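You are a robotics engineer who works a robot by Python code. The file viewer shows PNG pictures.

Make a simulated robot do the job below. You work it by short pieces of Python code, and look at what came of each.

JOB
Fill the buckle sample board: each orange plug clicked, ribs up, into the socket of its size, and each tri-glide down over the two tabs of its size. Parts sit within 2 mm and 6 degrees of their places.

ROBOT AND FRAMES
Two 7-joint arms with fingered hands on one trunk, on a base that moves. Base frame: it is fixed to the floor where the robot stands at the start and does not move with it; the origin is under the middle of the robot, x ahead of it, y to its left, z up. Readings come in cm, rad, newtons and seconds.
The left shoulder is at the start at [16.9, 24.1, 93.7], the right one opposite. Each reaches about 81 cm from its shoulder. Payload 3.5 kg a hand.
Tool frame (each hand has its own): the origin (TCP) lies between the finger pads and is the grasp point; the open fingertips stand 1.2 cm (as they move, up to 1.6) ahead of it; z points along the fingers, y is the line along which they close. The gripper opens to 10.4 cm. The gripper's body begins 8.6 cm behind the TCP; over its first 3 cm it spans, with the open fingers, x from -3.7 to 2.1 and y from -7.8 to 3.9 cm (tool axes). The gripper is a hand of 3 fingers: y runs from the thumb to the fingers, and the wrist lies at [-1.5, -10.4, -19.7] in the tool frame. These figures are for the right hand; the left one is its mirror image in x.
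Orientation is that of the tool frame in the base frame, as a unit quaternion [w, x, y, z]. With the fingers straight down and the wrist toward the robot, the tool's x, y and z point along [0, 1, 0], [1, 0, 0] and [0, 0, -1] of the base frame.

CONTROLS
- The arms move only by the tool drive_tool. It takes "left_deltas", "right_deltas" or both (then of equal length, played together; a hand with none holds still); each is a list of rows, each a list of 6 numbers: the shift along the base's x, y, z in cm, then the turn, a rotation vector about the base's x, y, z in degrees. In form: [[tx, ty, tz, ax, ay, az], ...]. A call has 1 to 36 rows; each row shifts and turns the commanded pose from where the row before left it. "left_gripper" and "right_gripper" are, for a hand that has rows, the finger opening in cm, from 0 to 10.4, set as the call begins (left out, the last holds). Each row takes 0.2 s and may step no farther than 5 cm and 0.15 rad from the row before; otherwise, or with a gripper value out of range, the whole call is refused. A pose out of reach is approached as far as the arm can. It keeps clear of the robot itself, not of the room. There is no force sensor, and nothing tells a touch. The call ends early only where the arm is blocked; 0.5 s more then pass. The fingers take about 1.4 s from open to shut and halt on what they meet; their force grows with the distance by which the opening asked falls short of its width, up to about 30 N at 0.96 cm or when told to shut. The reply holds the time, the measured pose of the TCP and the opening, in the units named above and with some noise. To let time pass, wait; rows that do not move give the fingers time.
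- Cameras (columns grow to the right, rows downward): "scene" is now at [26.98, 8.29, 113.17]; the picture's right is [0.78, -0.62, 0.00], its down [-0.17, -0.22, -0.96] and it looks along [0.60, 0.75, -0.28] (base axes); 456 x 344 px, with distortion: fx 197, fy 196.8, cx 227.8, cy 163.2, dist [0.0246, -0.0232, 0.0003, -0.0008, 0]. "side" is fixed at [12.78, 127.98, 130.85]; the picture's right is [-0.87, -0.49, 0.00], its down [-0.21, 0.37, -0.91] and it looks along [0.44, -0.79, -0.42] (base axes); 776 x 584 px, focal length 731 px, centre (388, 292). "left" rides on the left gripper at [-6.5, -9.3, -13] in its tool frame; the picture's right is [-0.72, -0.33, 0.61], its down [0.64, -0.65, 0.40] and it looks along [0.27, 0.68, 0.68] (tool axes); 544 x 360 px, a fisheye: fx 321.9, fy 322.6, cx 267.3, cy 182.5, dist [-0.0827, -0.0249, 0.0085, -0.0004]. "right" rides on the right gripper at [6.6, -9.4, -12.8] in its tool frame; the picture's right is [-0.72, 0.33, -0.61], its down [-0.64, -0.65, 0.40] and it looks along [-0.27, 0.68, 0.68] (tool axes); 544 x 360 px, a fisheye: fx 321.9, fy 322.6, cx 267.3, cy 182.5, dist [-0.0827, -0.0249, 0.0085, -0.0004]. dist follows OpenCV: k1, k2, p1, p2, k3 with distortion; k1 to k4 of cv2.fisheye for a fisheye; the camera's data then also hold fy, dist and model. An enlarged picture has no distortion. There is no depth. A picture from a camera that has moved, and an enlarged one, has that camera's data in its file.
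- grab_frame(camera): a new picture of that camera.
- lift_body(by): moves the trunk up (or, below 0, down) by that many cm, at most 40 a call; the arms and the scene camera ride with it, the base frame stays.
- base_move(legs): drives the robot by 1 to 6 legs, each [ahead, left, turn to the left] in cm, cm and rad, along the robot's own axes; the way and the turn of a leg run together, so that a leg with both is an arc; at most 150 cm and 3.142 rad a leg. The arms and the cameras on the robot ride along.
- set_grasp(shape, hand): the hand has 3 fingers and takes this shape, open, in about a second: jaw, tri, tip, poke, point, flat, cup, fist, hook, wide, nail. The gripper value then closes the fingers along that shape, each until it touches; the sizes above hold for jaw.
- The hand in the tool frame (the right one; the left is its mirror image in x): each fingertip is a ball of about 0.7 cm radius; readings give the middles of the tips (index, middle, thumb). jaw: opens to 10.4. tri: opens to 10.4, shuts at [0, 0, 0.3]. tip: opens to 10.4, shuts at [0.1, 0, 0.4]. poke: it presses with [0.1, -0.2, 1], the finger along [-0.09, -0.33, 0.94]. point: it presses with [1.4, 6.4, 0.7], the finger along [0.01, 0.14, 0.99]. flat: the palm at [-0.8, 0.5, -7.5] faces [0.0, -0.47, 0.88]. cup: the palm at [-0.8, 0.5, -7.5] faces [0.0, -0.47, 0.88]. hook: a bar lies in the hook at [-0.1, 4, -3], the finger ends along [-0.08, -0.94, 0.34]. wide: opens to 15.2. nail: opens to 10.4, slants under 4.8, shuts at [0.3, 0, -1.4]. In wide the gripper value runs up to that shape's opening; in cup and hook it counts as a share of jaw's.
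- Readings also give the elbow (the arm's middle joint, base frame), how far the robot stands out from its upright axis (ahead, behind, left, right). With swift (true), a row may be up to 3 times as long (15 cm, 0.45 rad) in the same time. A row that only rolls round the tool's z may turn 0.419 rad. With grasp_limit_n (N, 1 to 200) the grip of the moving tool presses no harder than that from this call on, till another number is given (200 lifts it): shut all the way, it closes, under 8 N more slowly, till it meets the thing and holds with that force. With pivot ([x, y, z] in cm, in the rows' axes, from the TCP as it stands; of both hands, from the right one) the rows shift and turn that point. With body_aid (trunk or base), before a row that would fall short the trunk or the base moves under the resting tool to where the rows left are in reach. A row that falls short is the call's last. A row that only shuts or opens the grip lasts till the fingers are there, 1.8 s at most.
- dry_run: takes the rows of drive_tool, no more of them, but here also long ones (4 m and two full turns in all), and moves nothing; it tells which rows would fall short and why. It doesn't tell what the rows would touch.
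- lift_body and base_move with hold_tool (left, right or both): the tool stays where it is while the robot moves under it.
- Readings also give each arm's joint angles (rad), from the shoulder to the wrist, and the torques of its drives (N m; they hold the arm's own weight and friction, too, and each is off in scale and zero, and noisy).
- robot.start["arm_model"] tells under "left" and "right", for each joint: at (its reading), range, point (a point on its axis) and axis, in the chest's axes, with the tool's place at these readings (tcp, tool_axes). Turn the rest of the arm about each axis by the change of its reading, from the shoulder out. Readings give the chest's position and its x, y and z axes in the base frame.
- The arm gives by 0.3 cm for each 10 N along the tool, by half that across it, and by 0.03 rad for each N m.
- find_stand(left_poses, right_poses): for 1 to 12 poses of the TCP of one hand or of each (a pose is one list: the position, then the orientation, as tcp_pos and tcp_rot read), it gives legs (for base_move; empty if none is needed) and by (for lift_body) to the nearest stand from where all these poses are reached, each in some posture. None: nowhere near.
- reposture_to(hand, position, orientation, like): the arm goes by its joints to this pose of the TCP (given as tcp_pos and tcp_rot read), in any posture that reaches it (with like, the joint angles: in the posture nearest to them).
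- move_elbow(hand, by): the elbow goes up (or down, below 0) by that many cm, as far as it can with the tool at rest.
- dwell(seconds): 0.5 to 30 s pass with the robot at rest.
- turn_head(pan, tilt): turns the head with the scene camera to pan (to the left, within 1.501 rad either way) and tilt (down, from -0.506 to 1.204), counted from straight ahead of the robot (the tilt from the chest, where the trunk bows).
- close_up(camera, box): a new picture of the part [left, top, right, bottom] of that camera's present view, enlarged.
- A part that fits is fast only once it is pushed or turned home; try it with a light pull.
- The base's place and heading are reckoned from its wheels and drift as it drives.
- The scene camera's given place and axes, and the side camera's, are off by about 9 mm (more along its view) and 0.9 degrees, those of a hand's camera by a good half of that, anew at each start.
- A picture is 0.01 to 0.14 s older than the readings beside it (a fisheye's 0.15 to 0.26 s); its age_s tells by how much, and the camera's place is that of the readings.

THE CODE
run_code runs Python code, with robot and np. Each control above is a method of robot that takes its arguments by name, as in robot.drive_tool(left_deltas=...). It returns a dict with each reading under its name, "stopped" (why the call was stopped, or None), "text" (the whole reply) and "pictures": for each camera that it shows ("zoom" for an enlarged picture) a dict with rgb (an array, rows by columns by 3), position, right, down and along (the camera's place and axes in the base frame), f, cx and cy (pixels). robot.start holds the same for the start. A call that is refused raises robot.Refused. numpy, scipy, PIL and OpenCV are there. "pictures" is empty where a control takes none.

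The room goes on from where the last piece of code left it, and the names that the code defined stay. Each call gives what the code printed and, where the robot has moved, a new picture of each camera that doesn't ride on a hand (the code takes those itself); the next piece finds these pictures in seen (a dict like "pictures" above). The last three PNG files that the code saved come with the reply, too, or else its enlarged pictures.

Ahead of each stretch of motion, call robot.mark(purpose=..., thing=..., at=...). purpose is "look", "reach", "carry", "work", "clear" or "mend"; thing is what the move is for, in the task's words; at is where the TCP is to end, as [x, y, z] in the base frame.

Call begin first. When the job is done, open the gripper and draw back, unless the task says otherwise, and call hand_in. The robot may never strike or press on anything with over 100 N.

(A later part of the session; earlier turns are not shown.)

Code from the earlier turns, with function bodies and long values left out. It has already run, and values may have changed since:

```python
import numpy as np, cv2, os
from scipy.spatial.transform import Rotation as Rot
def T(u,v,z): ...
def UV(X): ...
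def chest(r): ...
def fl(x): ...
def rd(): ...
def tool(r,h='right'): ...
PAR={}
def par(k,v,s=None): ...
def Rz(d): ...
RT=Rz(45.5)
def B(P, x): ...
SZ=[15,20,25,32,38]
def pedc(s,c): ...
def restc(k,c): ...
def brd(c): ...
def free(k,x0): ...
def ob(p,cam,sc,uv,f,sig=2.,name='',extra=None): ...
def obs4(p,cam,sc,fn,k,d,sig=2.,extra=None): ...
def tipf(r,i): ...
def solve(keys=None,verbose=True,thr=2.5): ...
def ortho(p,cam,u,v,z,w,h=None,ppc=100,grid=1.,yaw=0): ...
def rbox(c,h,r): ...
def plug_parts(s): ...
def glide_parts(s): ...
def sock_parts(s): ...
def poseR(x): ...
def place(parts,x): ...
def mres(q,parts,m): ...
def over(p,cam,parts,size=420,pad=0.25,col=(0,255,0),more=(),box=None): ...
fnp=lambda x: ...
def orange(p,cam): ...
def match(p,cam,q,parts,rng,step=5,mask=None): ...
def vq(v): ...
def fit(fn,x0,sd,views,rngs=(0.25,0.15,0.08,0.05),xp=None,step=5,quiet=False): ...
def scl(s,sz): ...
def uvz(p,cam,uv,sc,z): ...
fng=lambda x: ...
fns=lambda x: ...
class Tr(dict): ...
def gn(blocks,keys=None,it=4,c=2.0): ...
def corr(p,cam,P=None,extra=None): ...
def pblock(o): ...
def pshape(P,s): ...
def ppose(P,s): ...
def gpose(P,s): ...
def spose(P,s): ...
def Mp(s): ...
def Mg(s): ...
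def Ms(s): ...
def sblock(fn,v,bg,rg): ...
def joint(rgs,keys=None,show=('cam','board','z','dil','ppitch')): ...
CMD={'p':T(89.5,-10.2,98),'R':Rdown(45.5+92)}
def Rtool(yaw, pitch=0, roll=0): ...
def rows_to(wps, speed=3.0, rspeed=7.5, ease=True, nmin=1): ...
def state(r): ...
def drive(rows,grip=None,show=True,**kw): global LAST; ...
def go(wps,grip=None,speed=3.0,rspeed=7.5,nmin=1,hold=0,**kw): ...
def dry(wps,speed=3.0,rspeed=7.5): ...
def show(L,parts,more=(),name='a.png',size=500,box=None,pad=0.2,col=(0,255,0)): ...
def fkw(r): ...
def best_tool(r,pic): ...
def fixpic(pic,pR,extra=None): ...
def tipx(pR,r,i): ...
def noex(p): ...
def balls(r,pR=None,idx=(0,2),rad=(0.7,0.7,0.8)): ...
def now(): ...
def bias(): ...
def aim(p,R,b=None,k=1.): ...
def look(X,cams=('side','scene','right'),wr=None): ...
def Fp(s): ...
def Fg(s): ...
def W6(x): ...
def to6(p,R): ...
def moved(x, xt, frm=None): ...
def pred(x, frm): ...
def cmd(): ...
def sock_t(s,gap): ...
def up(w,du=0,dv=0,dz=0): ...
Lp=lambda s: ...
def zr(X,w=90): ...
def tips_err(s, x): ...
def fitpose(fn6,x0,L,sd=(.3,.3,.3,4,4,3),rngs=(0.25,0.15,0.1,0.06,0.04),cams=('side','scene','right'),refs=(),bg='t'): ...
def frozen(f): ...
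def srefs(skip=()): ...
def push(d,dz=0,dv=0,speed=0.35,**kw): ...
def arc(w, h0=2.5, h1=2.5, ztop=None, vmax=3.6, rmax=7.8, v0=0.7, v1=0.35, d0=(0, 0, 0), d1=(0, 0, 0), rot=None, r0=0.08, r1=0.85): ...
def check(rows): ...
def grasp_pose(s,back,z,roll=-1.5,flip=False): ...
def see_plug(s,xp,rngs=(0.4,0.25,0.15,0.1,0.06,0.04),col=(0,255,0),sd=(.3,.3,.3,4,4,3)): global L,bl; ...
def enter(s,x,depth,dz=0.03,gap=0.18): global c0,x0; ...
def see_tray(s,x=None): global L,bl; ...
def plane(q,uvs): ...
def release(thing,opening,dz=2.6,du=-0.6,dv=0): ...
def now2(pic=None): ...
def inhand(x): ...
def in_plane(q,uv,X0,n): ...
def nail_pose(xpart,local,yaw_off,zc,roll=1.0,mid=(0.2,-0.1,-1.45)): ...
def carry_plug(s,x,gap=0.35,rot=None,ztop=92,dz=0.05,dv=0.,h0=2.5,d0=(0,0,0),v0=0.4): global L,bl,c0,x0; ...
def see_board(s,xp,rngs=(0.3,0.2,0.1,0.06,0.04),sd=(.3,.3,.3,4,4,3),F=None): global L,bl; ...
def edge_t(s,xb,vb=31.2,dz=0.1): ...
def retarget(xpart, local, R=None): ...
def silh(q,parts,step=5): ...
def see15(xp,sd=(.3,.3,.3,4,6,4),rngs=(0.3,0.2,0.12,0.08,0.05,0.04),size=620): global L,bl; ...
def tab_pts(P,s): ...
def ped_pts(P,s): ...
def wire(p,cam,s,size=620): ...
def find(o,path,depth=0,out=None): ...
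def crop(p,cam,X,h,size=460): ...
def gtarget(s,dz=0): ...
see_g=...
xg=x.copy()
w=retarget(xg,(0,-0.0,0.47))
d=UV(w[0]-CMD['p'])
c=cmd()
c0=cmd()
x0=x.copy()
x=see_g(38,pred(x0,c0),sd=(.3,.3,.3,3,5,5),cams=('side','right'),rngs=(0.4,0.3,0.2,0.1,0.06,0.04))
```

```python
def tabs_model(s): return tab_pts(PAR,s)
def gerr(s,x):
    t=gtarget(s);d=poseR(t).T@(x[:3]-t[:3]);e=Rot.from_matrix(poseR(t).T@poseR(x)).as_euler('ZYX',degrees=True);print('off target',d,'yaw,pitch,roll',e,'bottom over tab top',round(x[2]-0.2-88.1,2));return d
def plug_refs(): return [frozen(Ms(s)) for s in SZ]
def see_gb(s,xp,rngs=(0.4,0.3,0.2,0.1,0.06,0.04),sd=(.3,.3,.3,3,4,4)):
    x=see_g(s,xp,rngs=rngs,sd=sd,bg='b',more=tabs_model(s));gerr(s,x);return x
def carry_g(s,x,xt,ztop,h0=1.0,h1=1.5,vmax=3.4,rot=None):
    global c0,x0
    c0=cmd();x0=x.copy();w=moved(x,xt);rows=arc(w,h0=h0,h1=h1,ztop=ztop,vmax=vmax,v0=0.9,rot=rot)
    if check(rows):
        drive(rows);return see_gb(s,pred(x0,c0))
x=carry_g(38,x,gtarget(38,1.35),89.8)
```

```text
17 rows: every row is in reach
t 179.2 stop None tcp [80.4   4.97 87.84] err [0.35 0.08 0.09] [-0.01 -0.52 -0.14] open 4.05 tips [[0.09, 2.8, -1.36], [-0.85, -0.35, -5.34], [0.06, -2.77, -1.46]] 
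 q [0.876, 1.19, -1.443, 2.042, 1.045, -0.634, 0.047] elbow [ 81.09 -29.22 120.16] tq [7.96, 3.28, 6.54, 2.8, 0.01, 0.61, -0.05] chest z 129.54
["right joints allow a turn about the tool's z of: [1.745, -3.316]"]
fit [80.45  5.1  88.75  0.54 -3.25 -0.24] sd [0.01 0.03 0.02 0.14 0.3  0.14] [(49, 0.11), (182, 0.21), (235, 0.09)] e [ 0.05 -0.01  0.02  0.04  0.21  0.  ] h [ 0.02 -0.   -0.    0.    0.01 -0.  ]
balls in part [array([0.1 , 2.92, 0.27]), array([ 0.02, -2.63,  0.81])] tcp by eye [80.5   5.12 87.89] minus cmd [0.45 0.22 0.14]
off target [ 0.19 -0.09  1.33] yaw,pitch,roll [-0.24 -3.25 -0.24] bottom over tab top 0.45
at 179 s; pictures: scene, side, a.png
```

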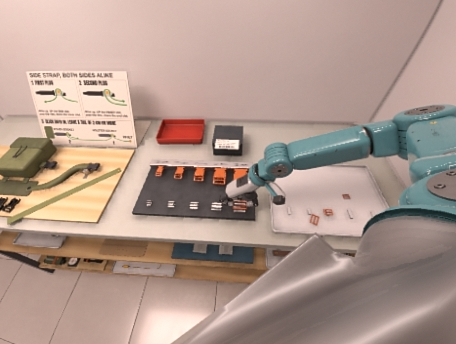

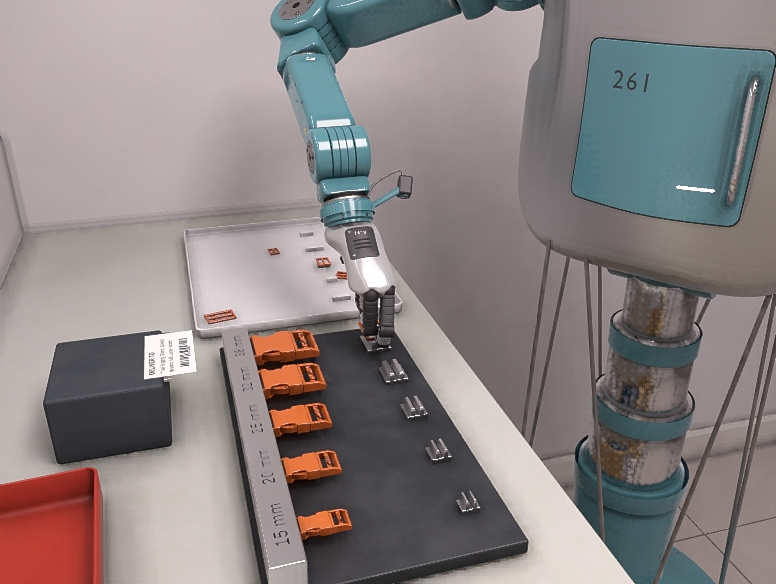

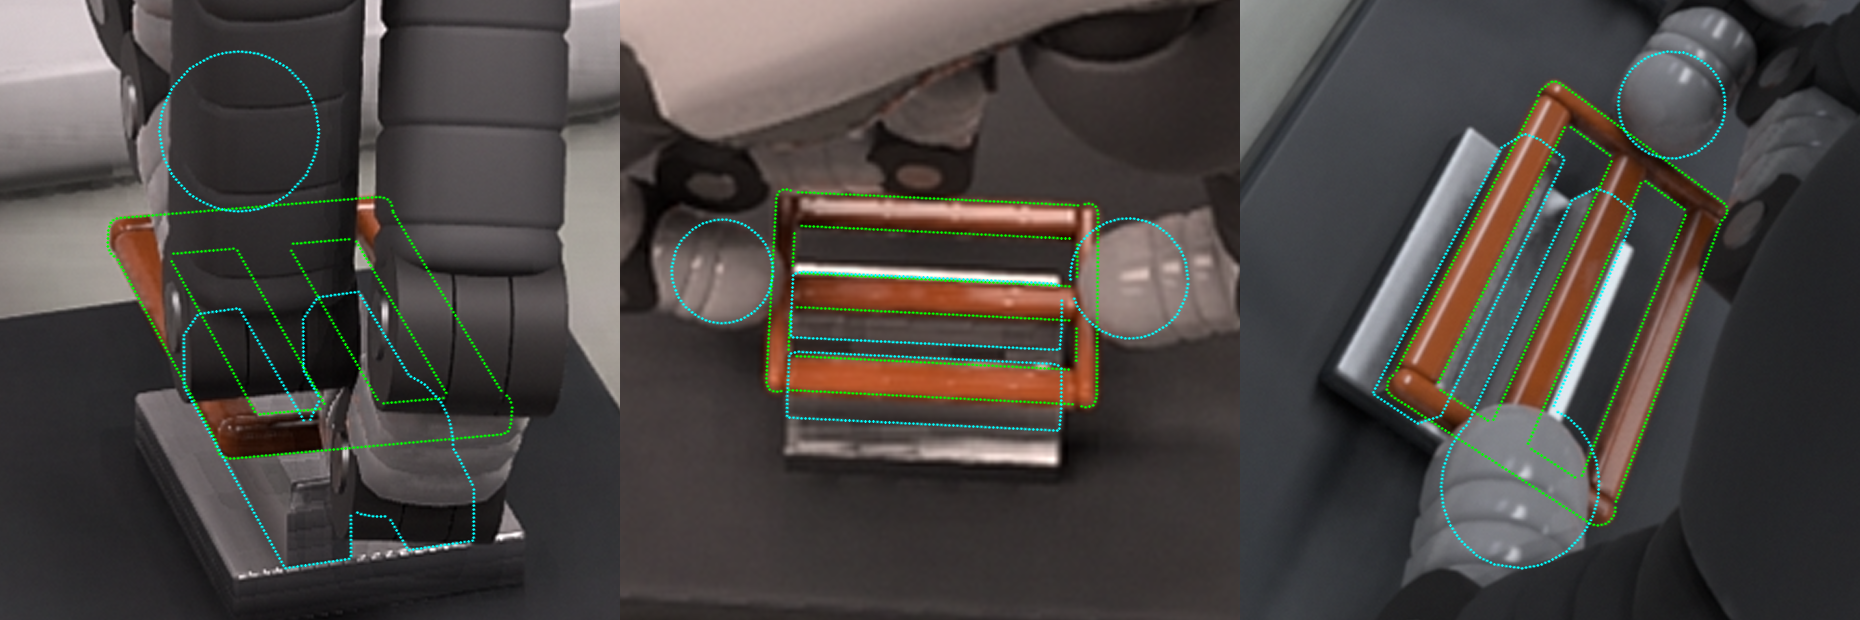

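```python
def lower_g(s,x,dz,first=0.35,speed=0.3,level=1.0,off=(0,0)):
    global c0,x0
    c0=cmd();x0=x.copy();xt=gtarget(s,dz);xt[4:]=x[4:]*(1-level);xt[:2]+=off;w=moved(x,xt);drop=x[2]-xt[2]
    drive(rows_to([up(w,0,0,drop*(1-first)),w],speed=speed,rspeed=2.5,ease=False));return see_gb(s,pred(x0,c0),rngs=(0.25,0.15,0.1,0.06,0.04))
x=lower_g(38,x,0.75)
```

```text
t 180.2 stop None tcp [80.07  5.19 87.4 ] err [0.27 0.21 0.21] [-0.07  0.06  0.1 ] open 4.05 tips [[0.09, 2.8, -1.36], [-0.85, -0.35, -5.34], [0.06, -2.77, -1.46]] 
 q [0.887, 1.175, -1.457, 1.99, 1.189, -0.613, -0.059] elbow [ 80.77 -28.64 120.01] tq [8.7, 3.23, 6.7, 2.66, 0.05, 0.49, -0.01] chest z 129.54
["right joints allow a turn about the tool's z of: [2.618, -3.142]"]
fit [80.17  5.23 88.21  1.29 -1.02  0.49] sd [0.01 0.03 0.02 0.14 0.33 0.14] [(43, 0.1), (188, 0.21), (234, 0.09)] e [ 0.04  0.02  0.04 -0.    0.09 -0.02] h [ 0.01  0.   -0.   -0.01  0.01 -0.  ]
balls in part [array([0.1 , 2.91, 0.26]), array([ 0.  , -2.63,  0.86])] tcp by eye [80.15  5.24 87.36] minus cmd [0.35 0.26 0.17]
off target [-0.08  0.05  0.79] yaw,pitch,roll [ 0.51 -1.02  0.49] bottom over tab top -0.09
at 180 s; pictures: scene, side, a.png
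```

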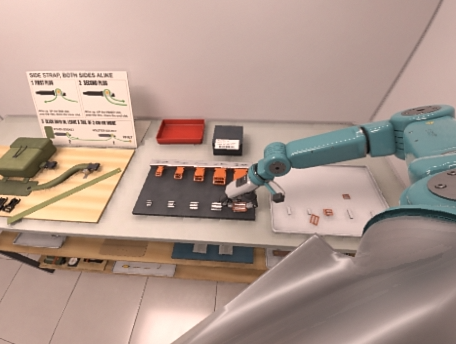

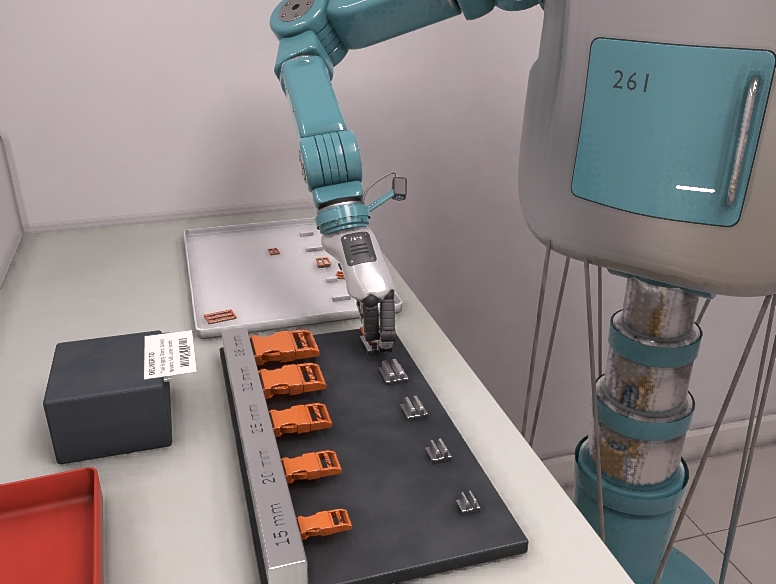

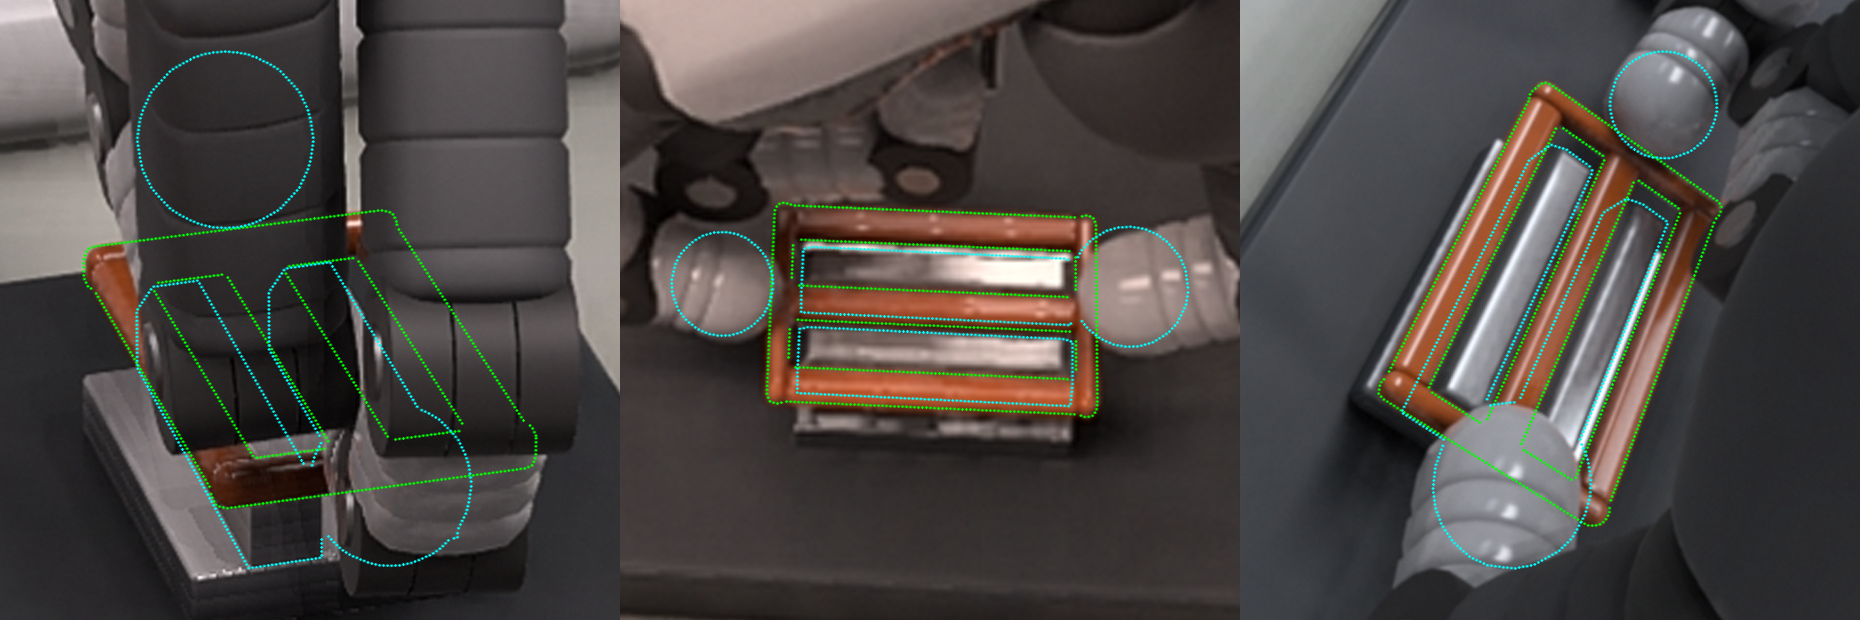

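```python
x=lower_g(38,x,0.08,first=0.3,speed=0.25,level=0.5)
```

```text
t 181.1 stop None tcp [80.04  4.97 86.53] err [0.17 0.04 0.04] [ 0.18 -0.1   0.03] open 4.05 tips [[0.09, 2.8, -1.36], [-0.85, -0.35, -5.34], [0.14, -2.79, -1.51]] 
 q [0.874, 1.164, -1.461, 1.962, 1.197, -0.593, -0.072] elbow [ 81.03 -28.47 119.64] tq [8.21, 3.46, 6.07, 2.76, 0.01, 0.41, 0.01] chest z 129.54
["right joints allow a turn about the tool's z of: [2.618, -3.142]"]
fit [80.26  5.13 87.39  0.67 -1.39  0.61] sd [0.01 0.03 0.02 0.14 0.57 0.17] [(30, 0.08), (147, 0.44), (195, 0.21)] e [ 0.06 -0.    0.02  0.03  0.26 -0.04] h [ 0.02  0.01 -0.01 -0.03  0.01 -0.  ]
balls in part [array([0.08, 2.91, 0.26]), array([-0.07, -2.64,  0.93])] tcp by eye [80.21  5.14 86.56] minus cmd [0.34 0.21 0.07]
off target [ 0.01 -0.06 -0.03] yaw,pitch,roll [-0.11 -1.39  0.61] bottom over tab top -0.91
at 181 s; pictures: scene, side, a.png
```

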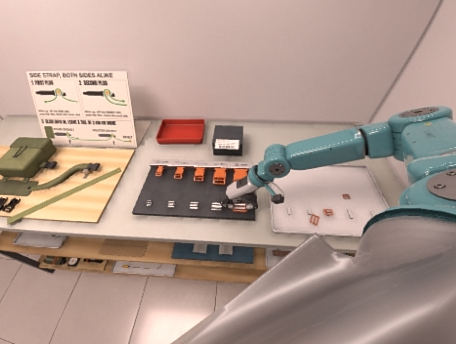

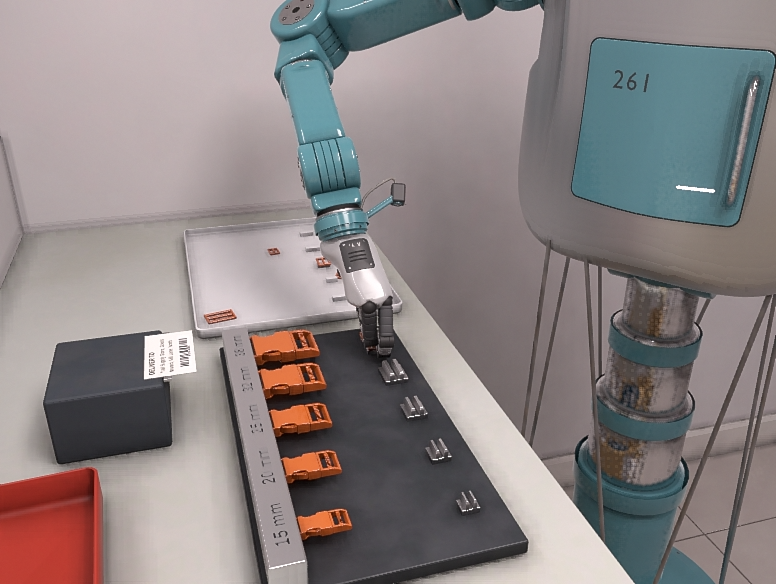

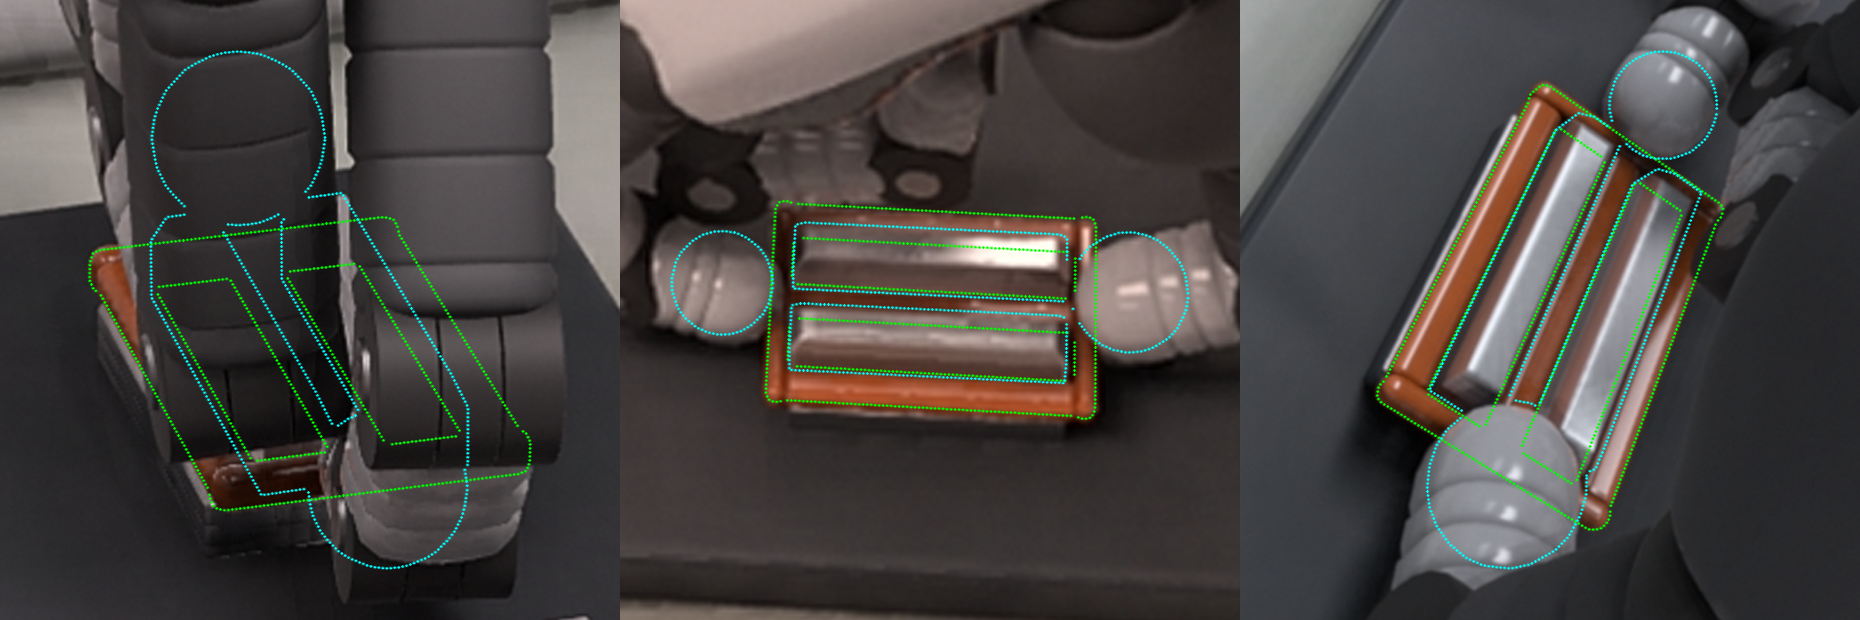

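```python
def next_glide(thing,s,opening0,opening,wp,wh,ztop,dz=2.2,h1=2.0,rot=None,vmax=4.0):
    sv=cmd();pre=[[0.]*6]*3+[fl(np.r_[T(0,0,dz)*f,0,0,0]) for f in(0.2,0.35,0.45)]
    CMD['p']=CMD['p']+T(0,0,dz);rows=arc(wh,h0=0.5,h1=h1,ztop=ztop,vmax=vmax,v0=1.2,rot=rot);CMD['p'],CMD['R']=sv
    if not check(pre+rows+[fl(np.r_[wp[0]-wh[0],0,0,0])]):return False
    release(thing,opening0,dz=dz,du=0)
    robot.mark(purpose='reach',thing=f'{s} mm tri-glide',at=fl(wp[0]))
    drive(rows,grip=opening);return True
xg=gpose(PAR,20);print(xg)
wp=nail_pose(xg,(0,0,0),90,86.34+0.62,roll=1.5,mid=(0.12,0,-1.42));wh=up(wp,-0.28,-0.25,0.8);print(UV(wh[0]))
if next_glide('38 mm tri-glide',20,4.8,3.6,wp,wh,90.0):
    x=see_g(20,xg,sd=(.05,.05,.02,1,.3,.3),cams=('side','right'))
    Ls=look(RT@gtarget(38)[:3],cams=('side','scene'));x38=fitpose(Fg(38),gtarget(38),Ls,bg='b',rngs=(0.2,0.1,0.06,0.04),cams=('side','scene'));gerr(38,x38);show(Ls,Fg(38)(x38),name='b.png',col=None)
```

```text
[ 81.06 -23.16  86.34   0.49   0.     0.  ]
[ 80.9  -23.44  86.34]
21 rows: every row is in reach
t 186.4 stop None tcp [ 81.29 -23.2   86.59] err [0.39 0.25 0.25] [ 0.12 -0.04 -0.08] open 3.6 tips [[0.2, 2.55, -1.41], [-0.89, -0.48, -4.67], [0.1, -2.67, -1.54]] 
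 q [1.166, 1.822, -2.121, 1.829, 2.69, -0.463, -2.026] elbow [ 70.1  -40.81 130.41] tq [1.49, 3.69, 4.34, 0.52, 0.17, -0.1, -0.05] chest z 129.53
["right joints allow a turn about the tool's z of: [1.571, -2.967]"]
fit [ 81.08 -23.16  86.32   0.64   0.02  -0.1 ] sd [0.01 0.03 0.01 0.28 0.25 0.16] [(47, 0.04), (138, 0.06)] e [ 0.02 -0.04  0.02  0.21  0.1  -0.05] h [0. 0. 0. 0. 0. 0.]
balls in part [array([0.03, 2.61, 1.67]), array([ 0.12, -2.6 ,  1.9 ])] tcp by eye [ 81.31 -23.12  86.63] minus cmd [0.41 0.32 0.29]
fit [80.25  5.18 87.47  0.58  0.39  0.44] sd [0.01 0.04 0.02 0.18 0.28 0.14] [(93, 0.08), (136, 0.21)] e [0. 0. 0. 0. 0. 0.] h [-0.01 -0.   -0.    0.01 -0.    0.  ]
off target [-0.01 -0.    0.05] yaw,pitch,roll [-0.2   0.39  0.44] bottom over tab top -0.83
at 186 s; pictures: scene, side, a.png, b.png
```

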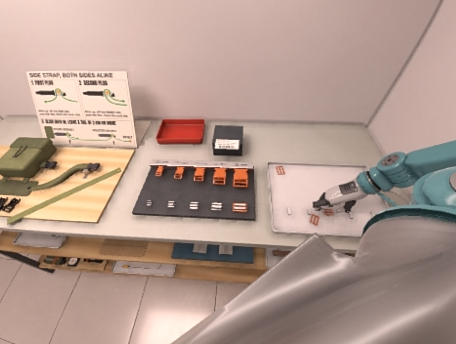

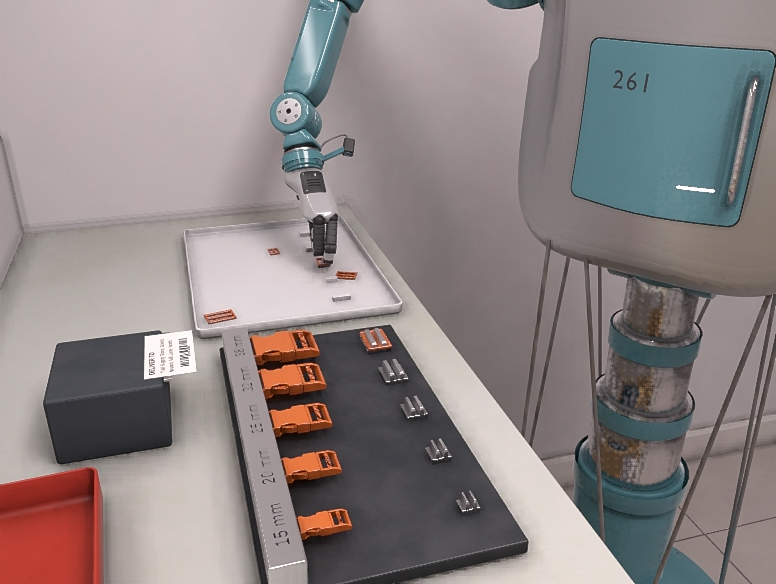

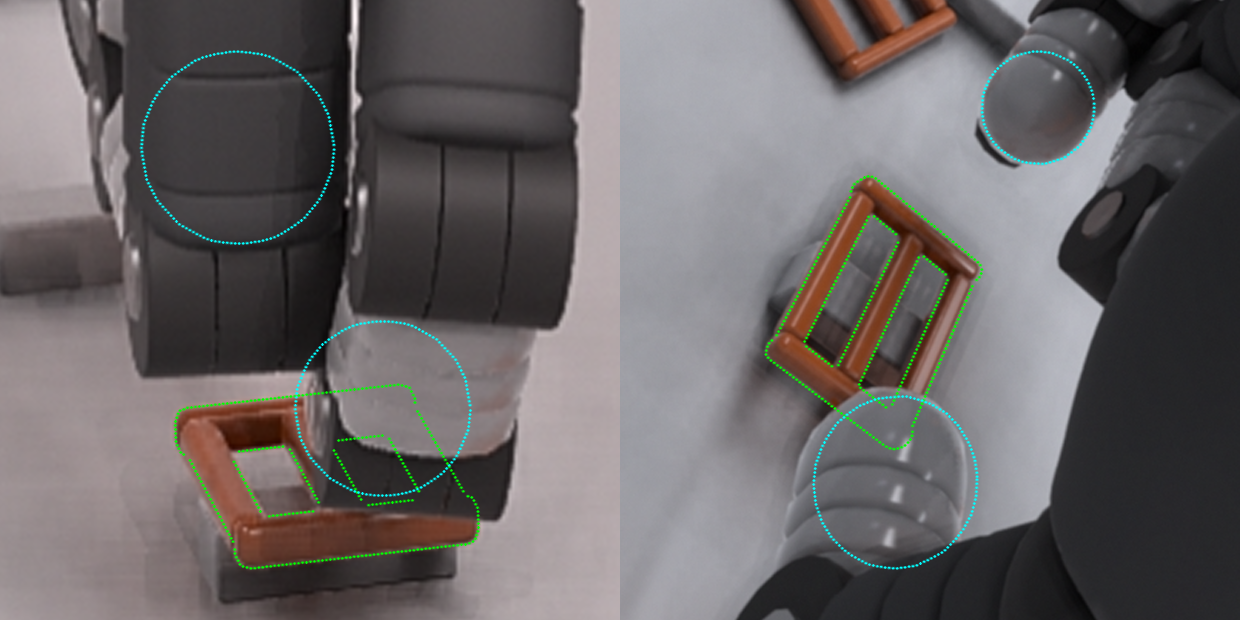

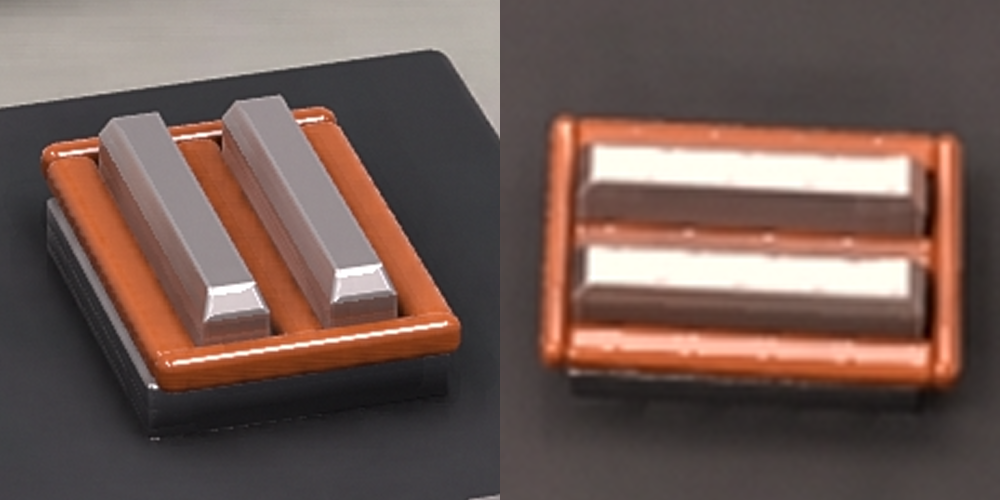

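```python
xg=x.copy();w=retarget(xg,(0.0,0.0,0.58));d=UV(w[0]-CMD['p']);print(d)
c=cmd()
drive(rows_to([w],speed=0.4,ease=False))
x=see_g(20,xg,sd=(.05,.05,.02,1,.3,.3),cams=('side','right'))
```

```text
[-0.09  0.04 -1.15]
t 187.5 stop None tcp [ 81.14 -23.3   85.3 ] err [0.33 0.1  0.11] [ 0.12 -0.04 -0.08] open 3.6 tips [[0.2, 2.55, -1.41], [-0.89, -0.48, -4.67], [0.1, -2.67, -1.54]] 
 q [1.21, 1.789, -2.196, 1.799, 2.751, -0.447, -2.093] elbow [ 70.74 -40.57 129.78] tq [1.89, 3.2, 4.04, 0.54, 0.19, -0.14, -0.05] chest z 129.53
["right joints allow a turn about the tool's z of: [1.571, -3.142]"]
fit [ 81.1  -23.19  86.31   0.42  -0.01   0.04] sd [0.01 0.03 0.01 0.37 0.27 0.27] [(11, 0.15), (154, 0.07)] e [ 0.04  0.    0.06  0.01  0.07 -0.05] h [0. 0. 0. 0. 0. 0.]
balls in part [array([-0.12,  2.56,  0.31]), array([-0.01, -2.65,  0.58])] tcp by eye [ 81.19 -23.21  85.28] minus cmd [0.38 0.2  0.09]
at 188 s; pictures: scene, side, a.png
```

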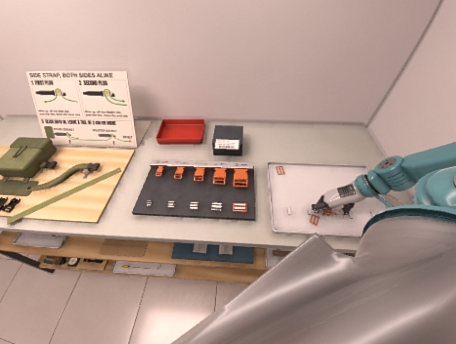

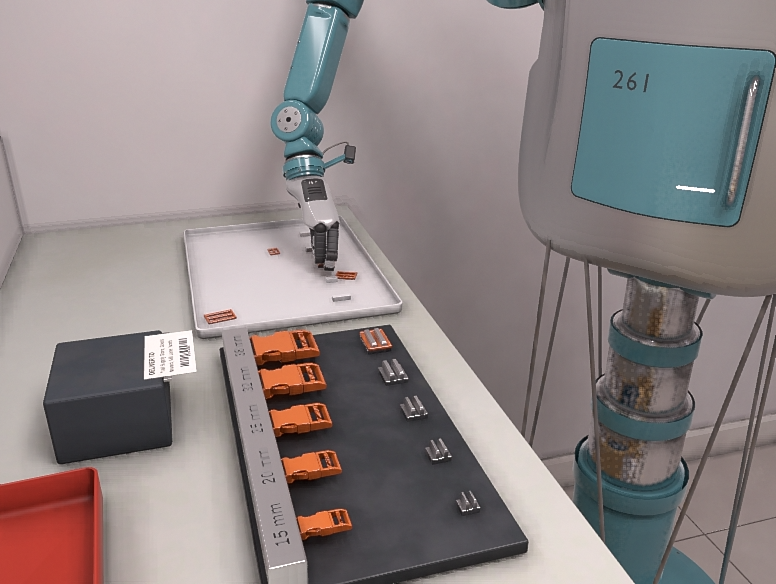

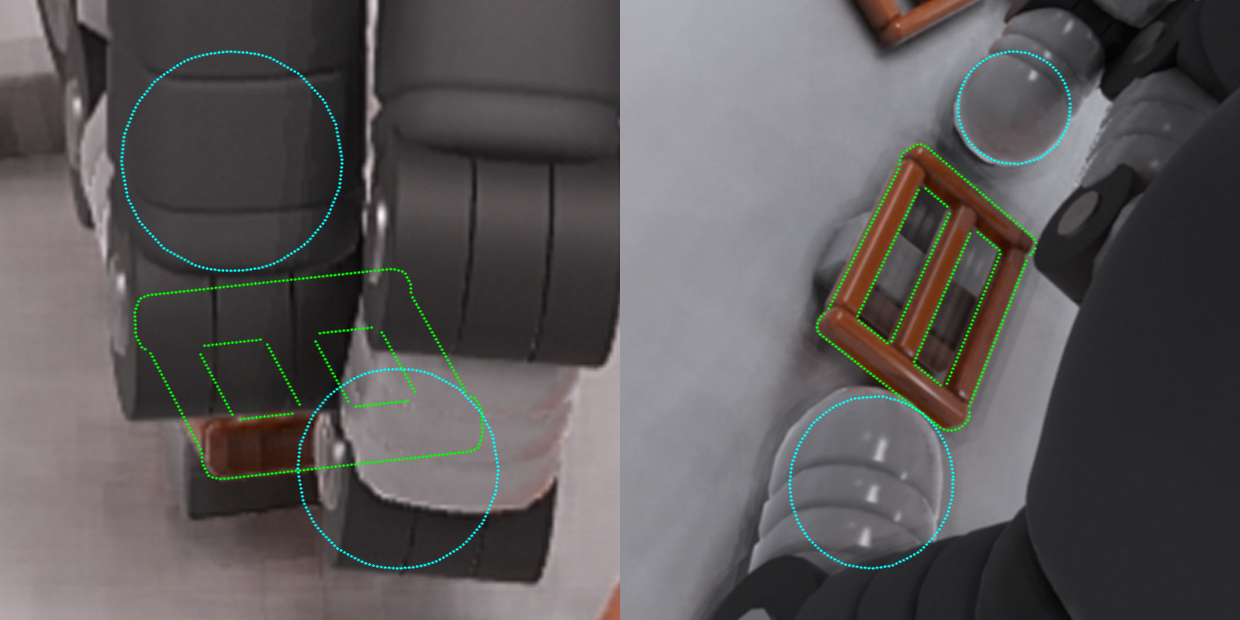

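```python
drive([fl(np.r_[T(0.14,0.04,0.12),0,0,0])]+[[0.]*6]*3,grip=0,grasp_limit_n=3)
robot.mark(purpose='carry',thing='20 mm tri-glide to its tabs',at=fl(T(80.0,27.7,86.6)))
c0=cmd();x0=xg.copy()
drive([fl([0,0,d,0,0,0]) for d in(0.3,0.5,0.8,0.8)])
x=see_g(20,pred(x0,c0),sd=(.3,.3,.3,3,6,6),cams=('side','right'),rngs=(0.4,0.3,0.2,0.1,0.06,0.04))
```

```text
t 188.8 stop None tcp [ 81.25 -23.36  85.52] err [0.3  0.01 0.21] [ 0.12 -0.04 -0.08] open 2.17 tips [[0.31, 1.72, -1.27], [-0.83, -0.4, -5.09], [0.2, -1.99, -1.43]] 
 q [1.204, 1.791, -2.182, 1.799, 2.74, -0.452, -2.08] elbow [ 70.74 -40.57 129.78] tq [0.97, 3.75, 4.3, 0.83, 0.08, -0.2, -0.01] chest z 129.54
["right joints allow a turn about the tool's z of: [1.571, -3.142]"]
t 190.2 stop None tcp [ 81.16 -23.27  87.96] err [0.21 0.1  0.25] [ 0.12 -0.03  0.07] open 2.04 tips [[0.31, 1.72, -1.27], [-0.91, -0.37, -5.36], [0.2, -2.03, -1.39]] 
 q [1.129, 1.861, -2.053, 1.866, 2.628, -0.48, -1.96] elbow [ 69.31 -41.22 130.92] tq [1.56, 3.81, 4.27, 0.15, 0.27, -0.2, -0.04] chest z 129.53
["right joints allow a turn about the tool's z of: [1.396, -2.967]"]
fit [ 81.04 -23.36  88.62   1.12  -5.27   0.52] sd [0.02 0.07 0.03 0.36 0.88 0.66] [(16, 0.06), (148, 0.04)] e [ 0.01  0.01  0.03  0.01  0.03 -0.03] h [0. 0. 0. 0. 0. 0.]
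balls in part [array([-0.09,  1.89,  0.5 ]), array([-0.  , -1.85,  0.74])] tcp by eye [ 81.19 -23.22  87.9 ] minus cmd [0.25 0.14 0.19]
at 190 s; pictures: scene, side, a.png
```

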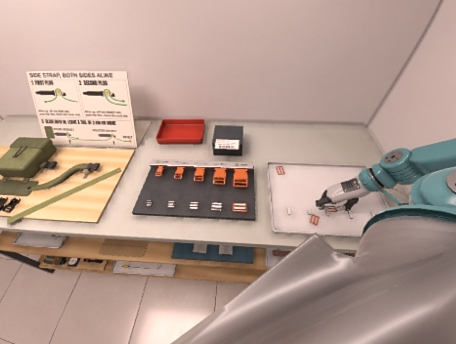

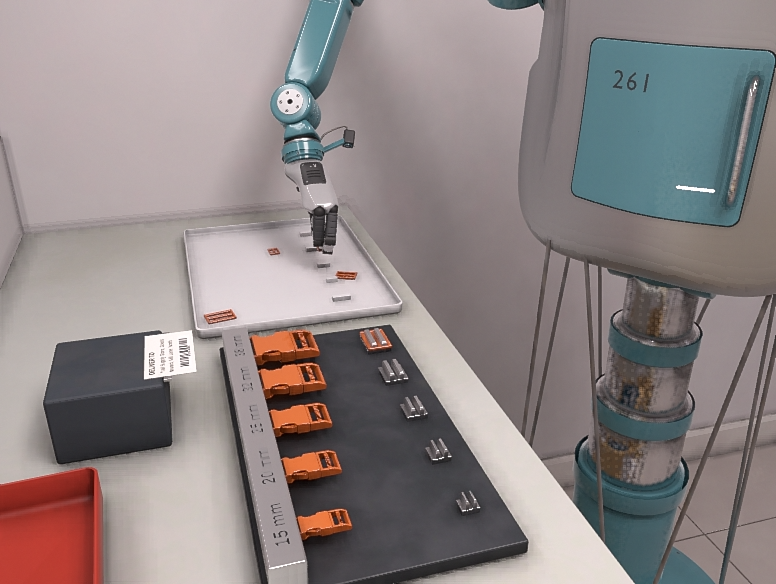

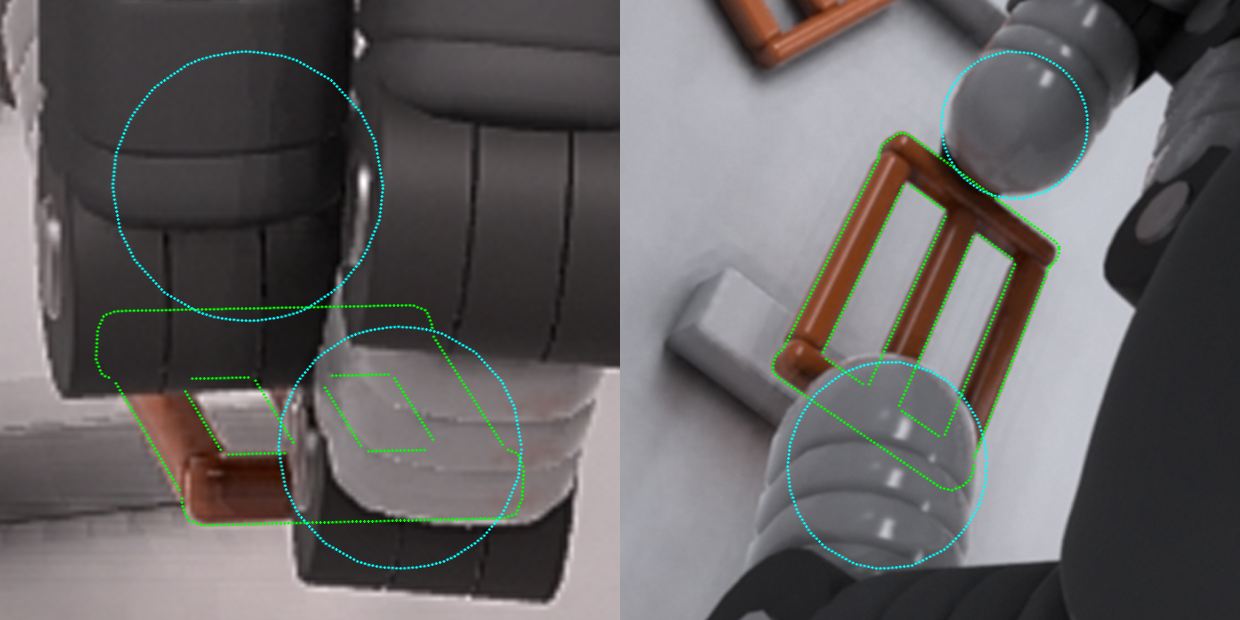

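```python
xt=gtarget(20,1.35);xt[0]-=0.15
x=carry_g(20,x,xt,90.2,vmax=3.6)
```

```text
21 rows: every row is in reach
t 194.8 stop None tcp [79.97 27.87 88.13] err [0.31 0.17 0.26] [ 0.02 -0.41  0.16] open 2.04 tips [[0.31, 1.72, -1.27], [-0.91, -0.37, -5.36], [0.2, -2.03, -1.39]] 
 q [1.009, 0.489, -1.339, 1.445, 1.121, -0.812, 0.002] elbow [ 81.12  -9.13 113.73] tq [13.59, 0.7, 7.25, 3.46, 0.02, 0.65, -0.01] chest z 129.67
["right joints allow a turn about the tool's z of: [2.443, -1.047]"]
fit [80.06 27.8  88.85  0.27 -3.13 -1.55] sd [0.03 0.04 0.05 0.36 0.71 0.65] [(5, 0.03), (94, 0.1), (145, 0.06)] e [ 0.06  0.    0.03  0.01  0.26 -0.05] h [ 0.01  0.02 -0.   -0.05  0.01 -0.  ]
balls in part [array([-0.09,  1.87,  0.59]), array([ 0.05, -1.88,  0.71])] tcp by eye [80.14 27.92 88.15] minus cmd [0.49 0.23 0.28]
off target [0.07 0.09 1.43] yaw,pitch,roll [-0.51 -3.13 -1.55] bottom over tab top 0.55
at 195 s; pictures: scene, side, a.png
```

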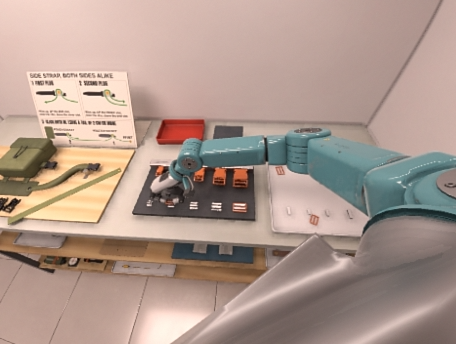

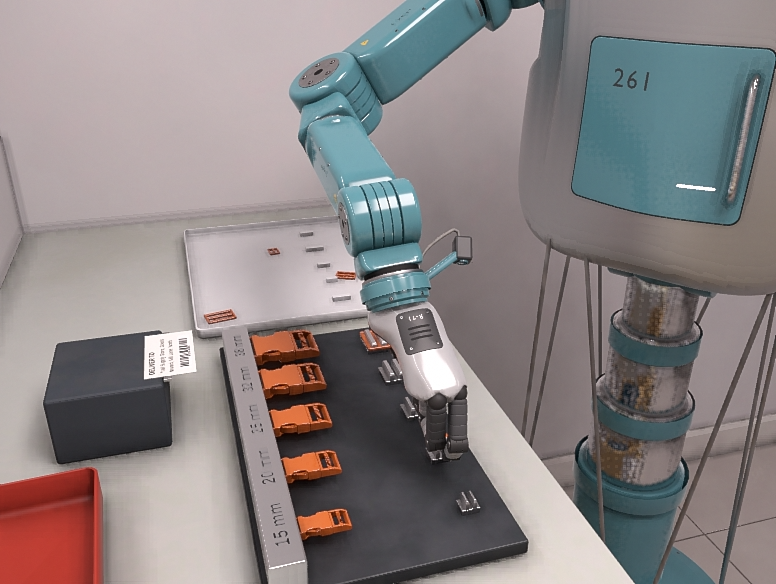

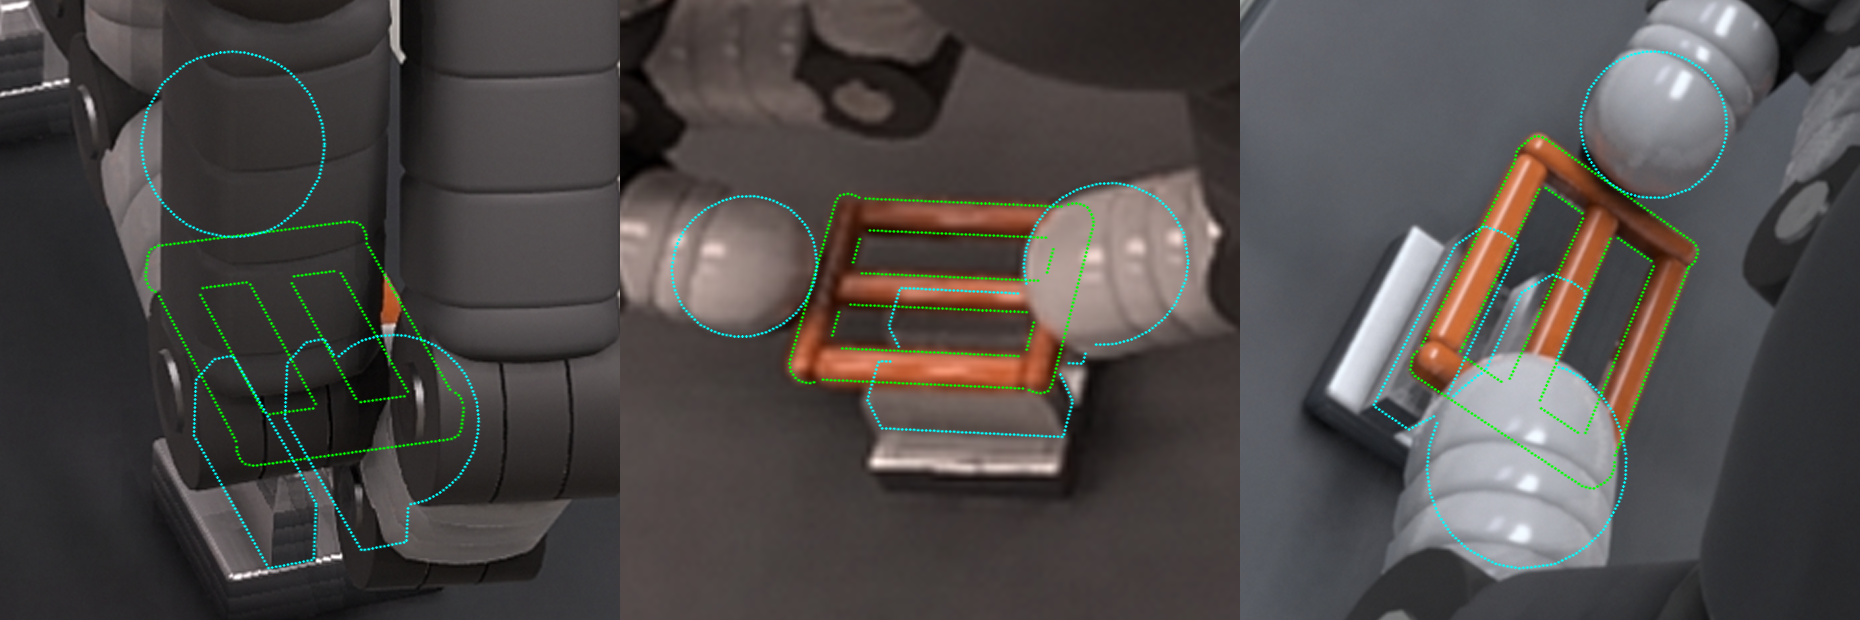

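```python
x=lower_g(20,x,0.75,off=(0.04,0.02),level=0.7)
```

```text
t 195.7 stop None tcp [80.   27.91 87.38] err [0.41 0.26 0.18] [ 0.1  -0.21  0.06] open 2.04 tips [[0.31, 1.72, -1.27], [-0.91, -0.37, -5.36], [0.2, -2.03, -1.39]] 
 q [0.988, 0.485, -1.326, 1.4, 1.196, -0.777, -0.08] elbow [ 81.04  -9.35 113.07] tq [13.82, 0.27, 6.69, 3.34, 0.06, 0.61, -0.01] chest z 129.67
["right joints allow a turn about the tool's z of: [2.443, -1.047]"]
fit [80.02 27.79 88.11  0.83 -1.15  0.34] sd [0.03 0.04 0.05 0.35 0.72 0.65] [(8, 0.2), (94, 0.15), (145, 0.08)] e [ 0.04  0.01  0.01 -0.03  0.15 -0.06] h [ 0.01  0.01 -0.   -0.04  0.   -0.  ]
balls in part [array([-0.09,  1.86,  0.58]), array([ 0.04, -1.89,  0.76])] tcp by eye [80.07 27.91 87.43] minus cmd [0.49 0.27 0.22]
off target [0.04 0.08 0.69] yaw,pitch,roll [ 0.05 -1.15  0.34] bottom over tab top -0.19
at 196 s; pictures: scene, side, a.png
```

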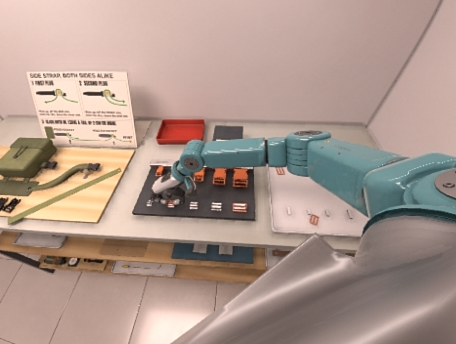

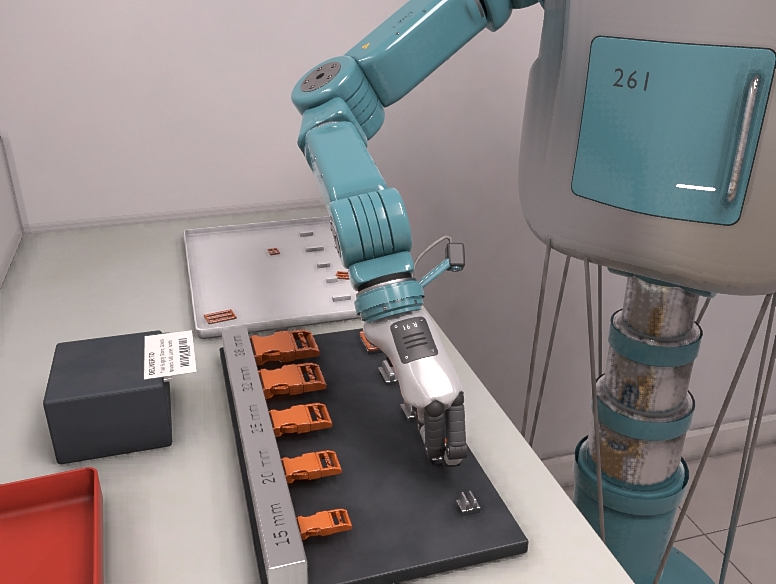

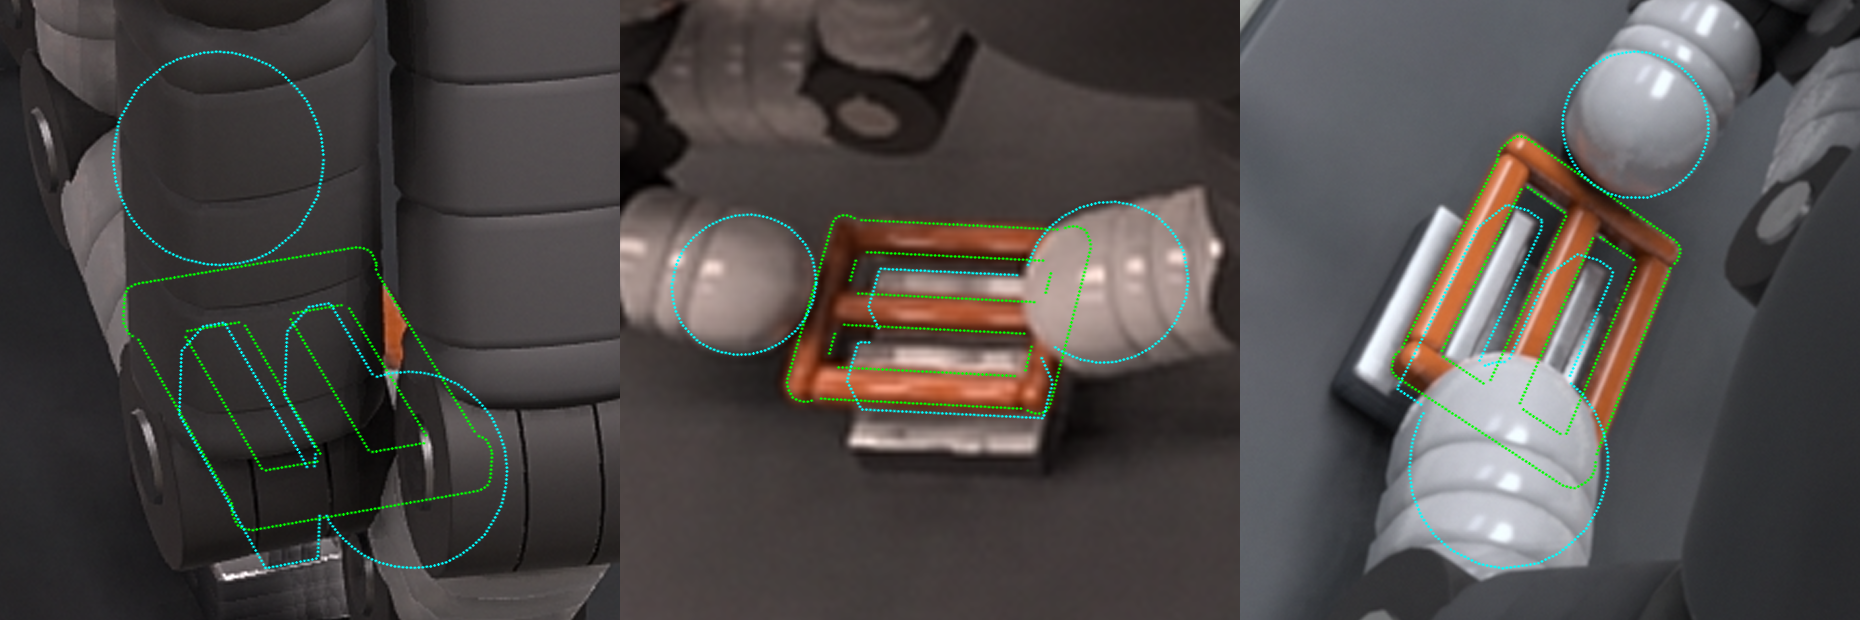

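```python
x=lower_g(20,x,0.12,first=0.3,speed=0.25,level=0.0,off=(-0.02,-0.02))
```

```text
t 196.6 stop None tcp [79.87 27.7  86.88] err [0.34 0.15 0.24] [ 0.1  -0.21  0.12] open 2.06 tips [[0.31, 1.72, -1.27], [-0.91, -0.37, -5.36], [0.31, -1.93, -1.43]] 
 q [0.979, 0.482, -1.328, 1.391, 1.192, -0.766, -0.087] elbow [ 80.93  -9.37 112.98] tq [13.41, 0.11, 6.84, 2.85, 0.11, 0.55, -0.07] chest z 129.67
["right joints allow a turn about the tool's z of: [2.443, -1.047]"]
fit [79.98 27.67 87.53 -0.11 -1.96 -1.35] sd [0.03 0.04 0.05 0.37 0.83 0.72] [(6, 0.17), (89, 0.3), (131, 0.17)] e [ 0.06  0.01  0.03 -0.08  0.28 -0.02] h [ 0.01  0.01 -0.   -0.04  0.   -0.  ]
balls in part [array([-0.12,  1.82,  0.67]), array([-0.03, -1.84,  0.79])] tcp by eye [80.02 27.77 86.88] minus cmd [0.49 0.22 0.25]
off target [-0.01 -0.04  0.11] yaw,pitch,roll [-0.89 -1.96 -1.35] bottom over tab top -0.77
at 197 s; pictures: scene, side, a.png
```

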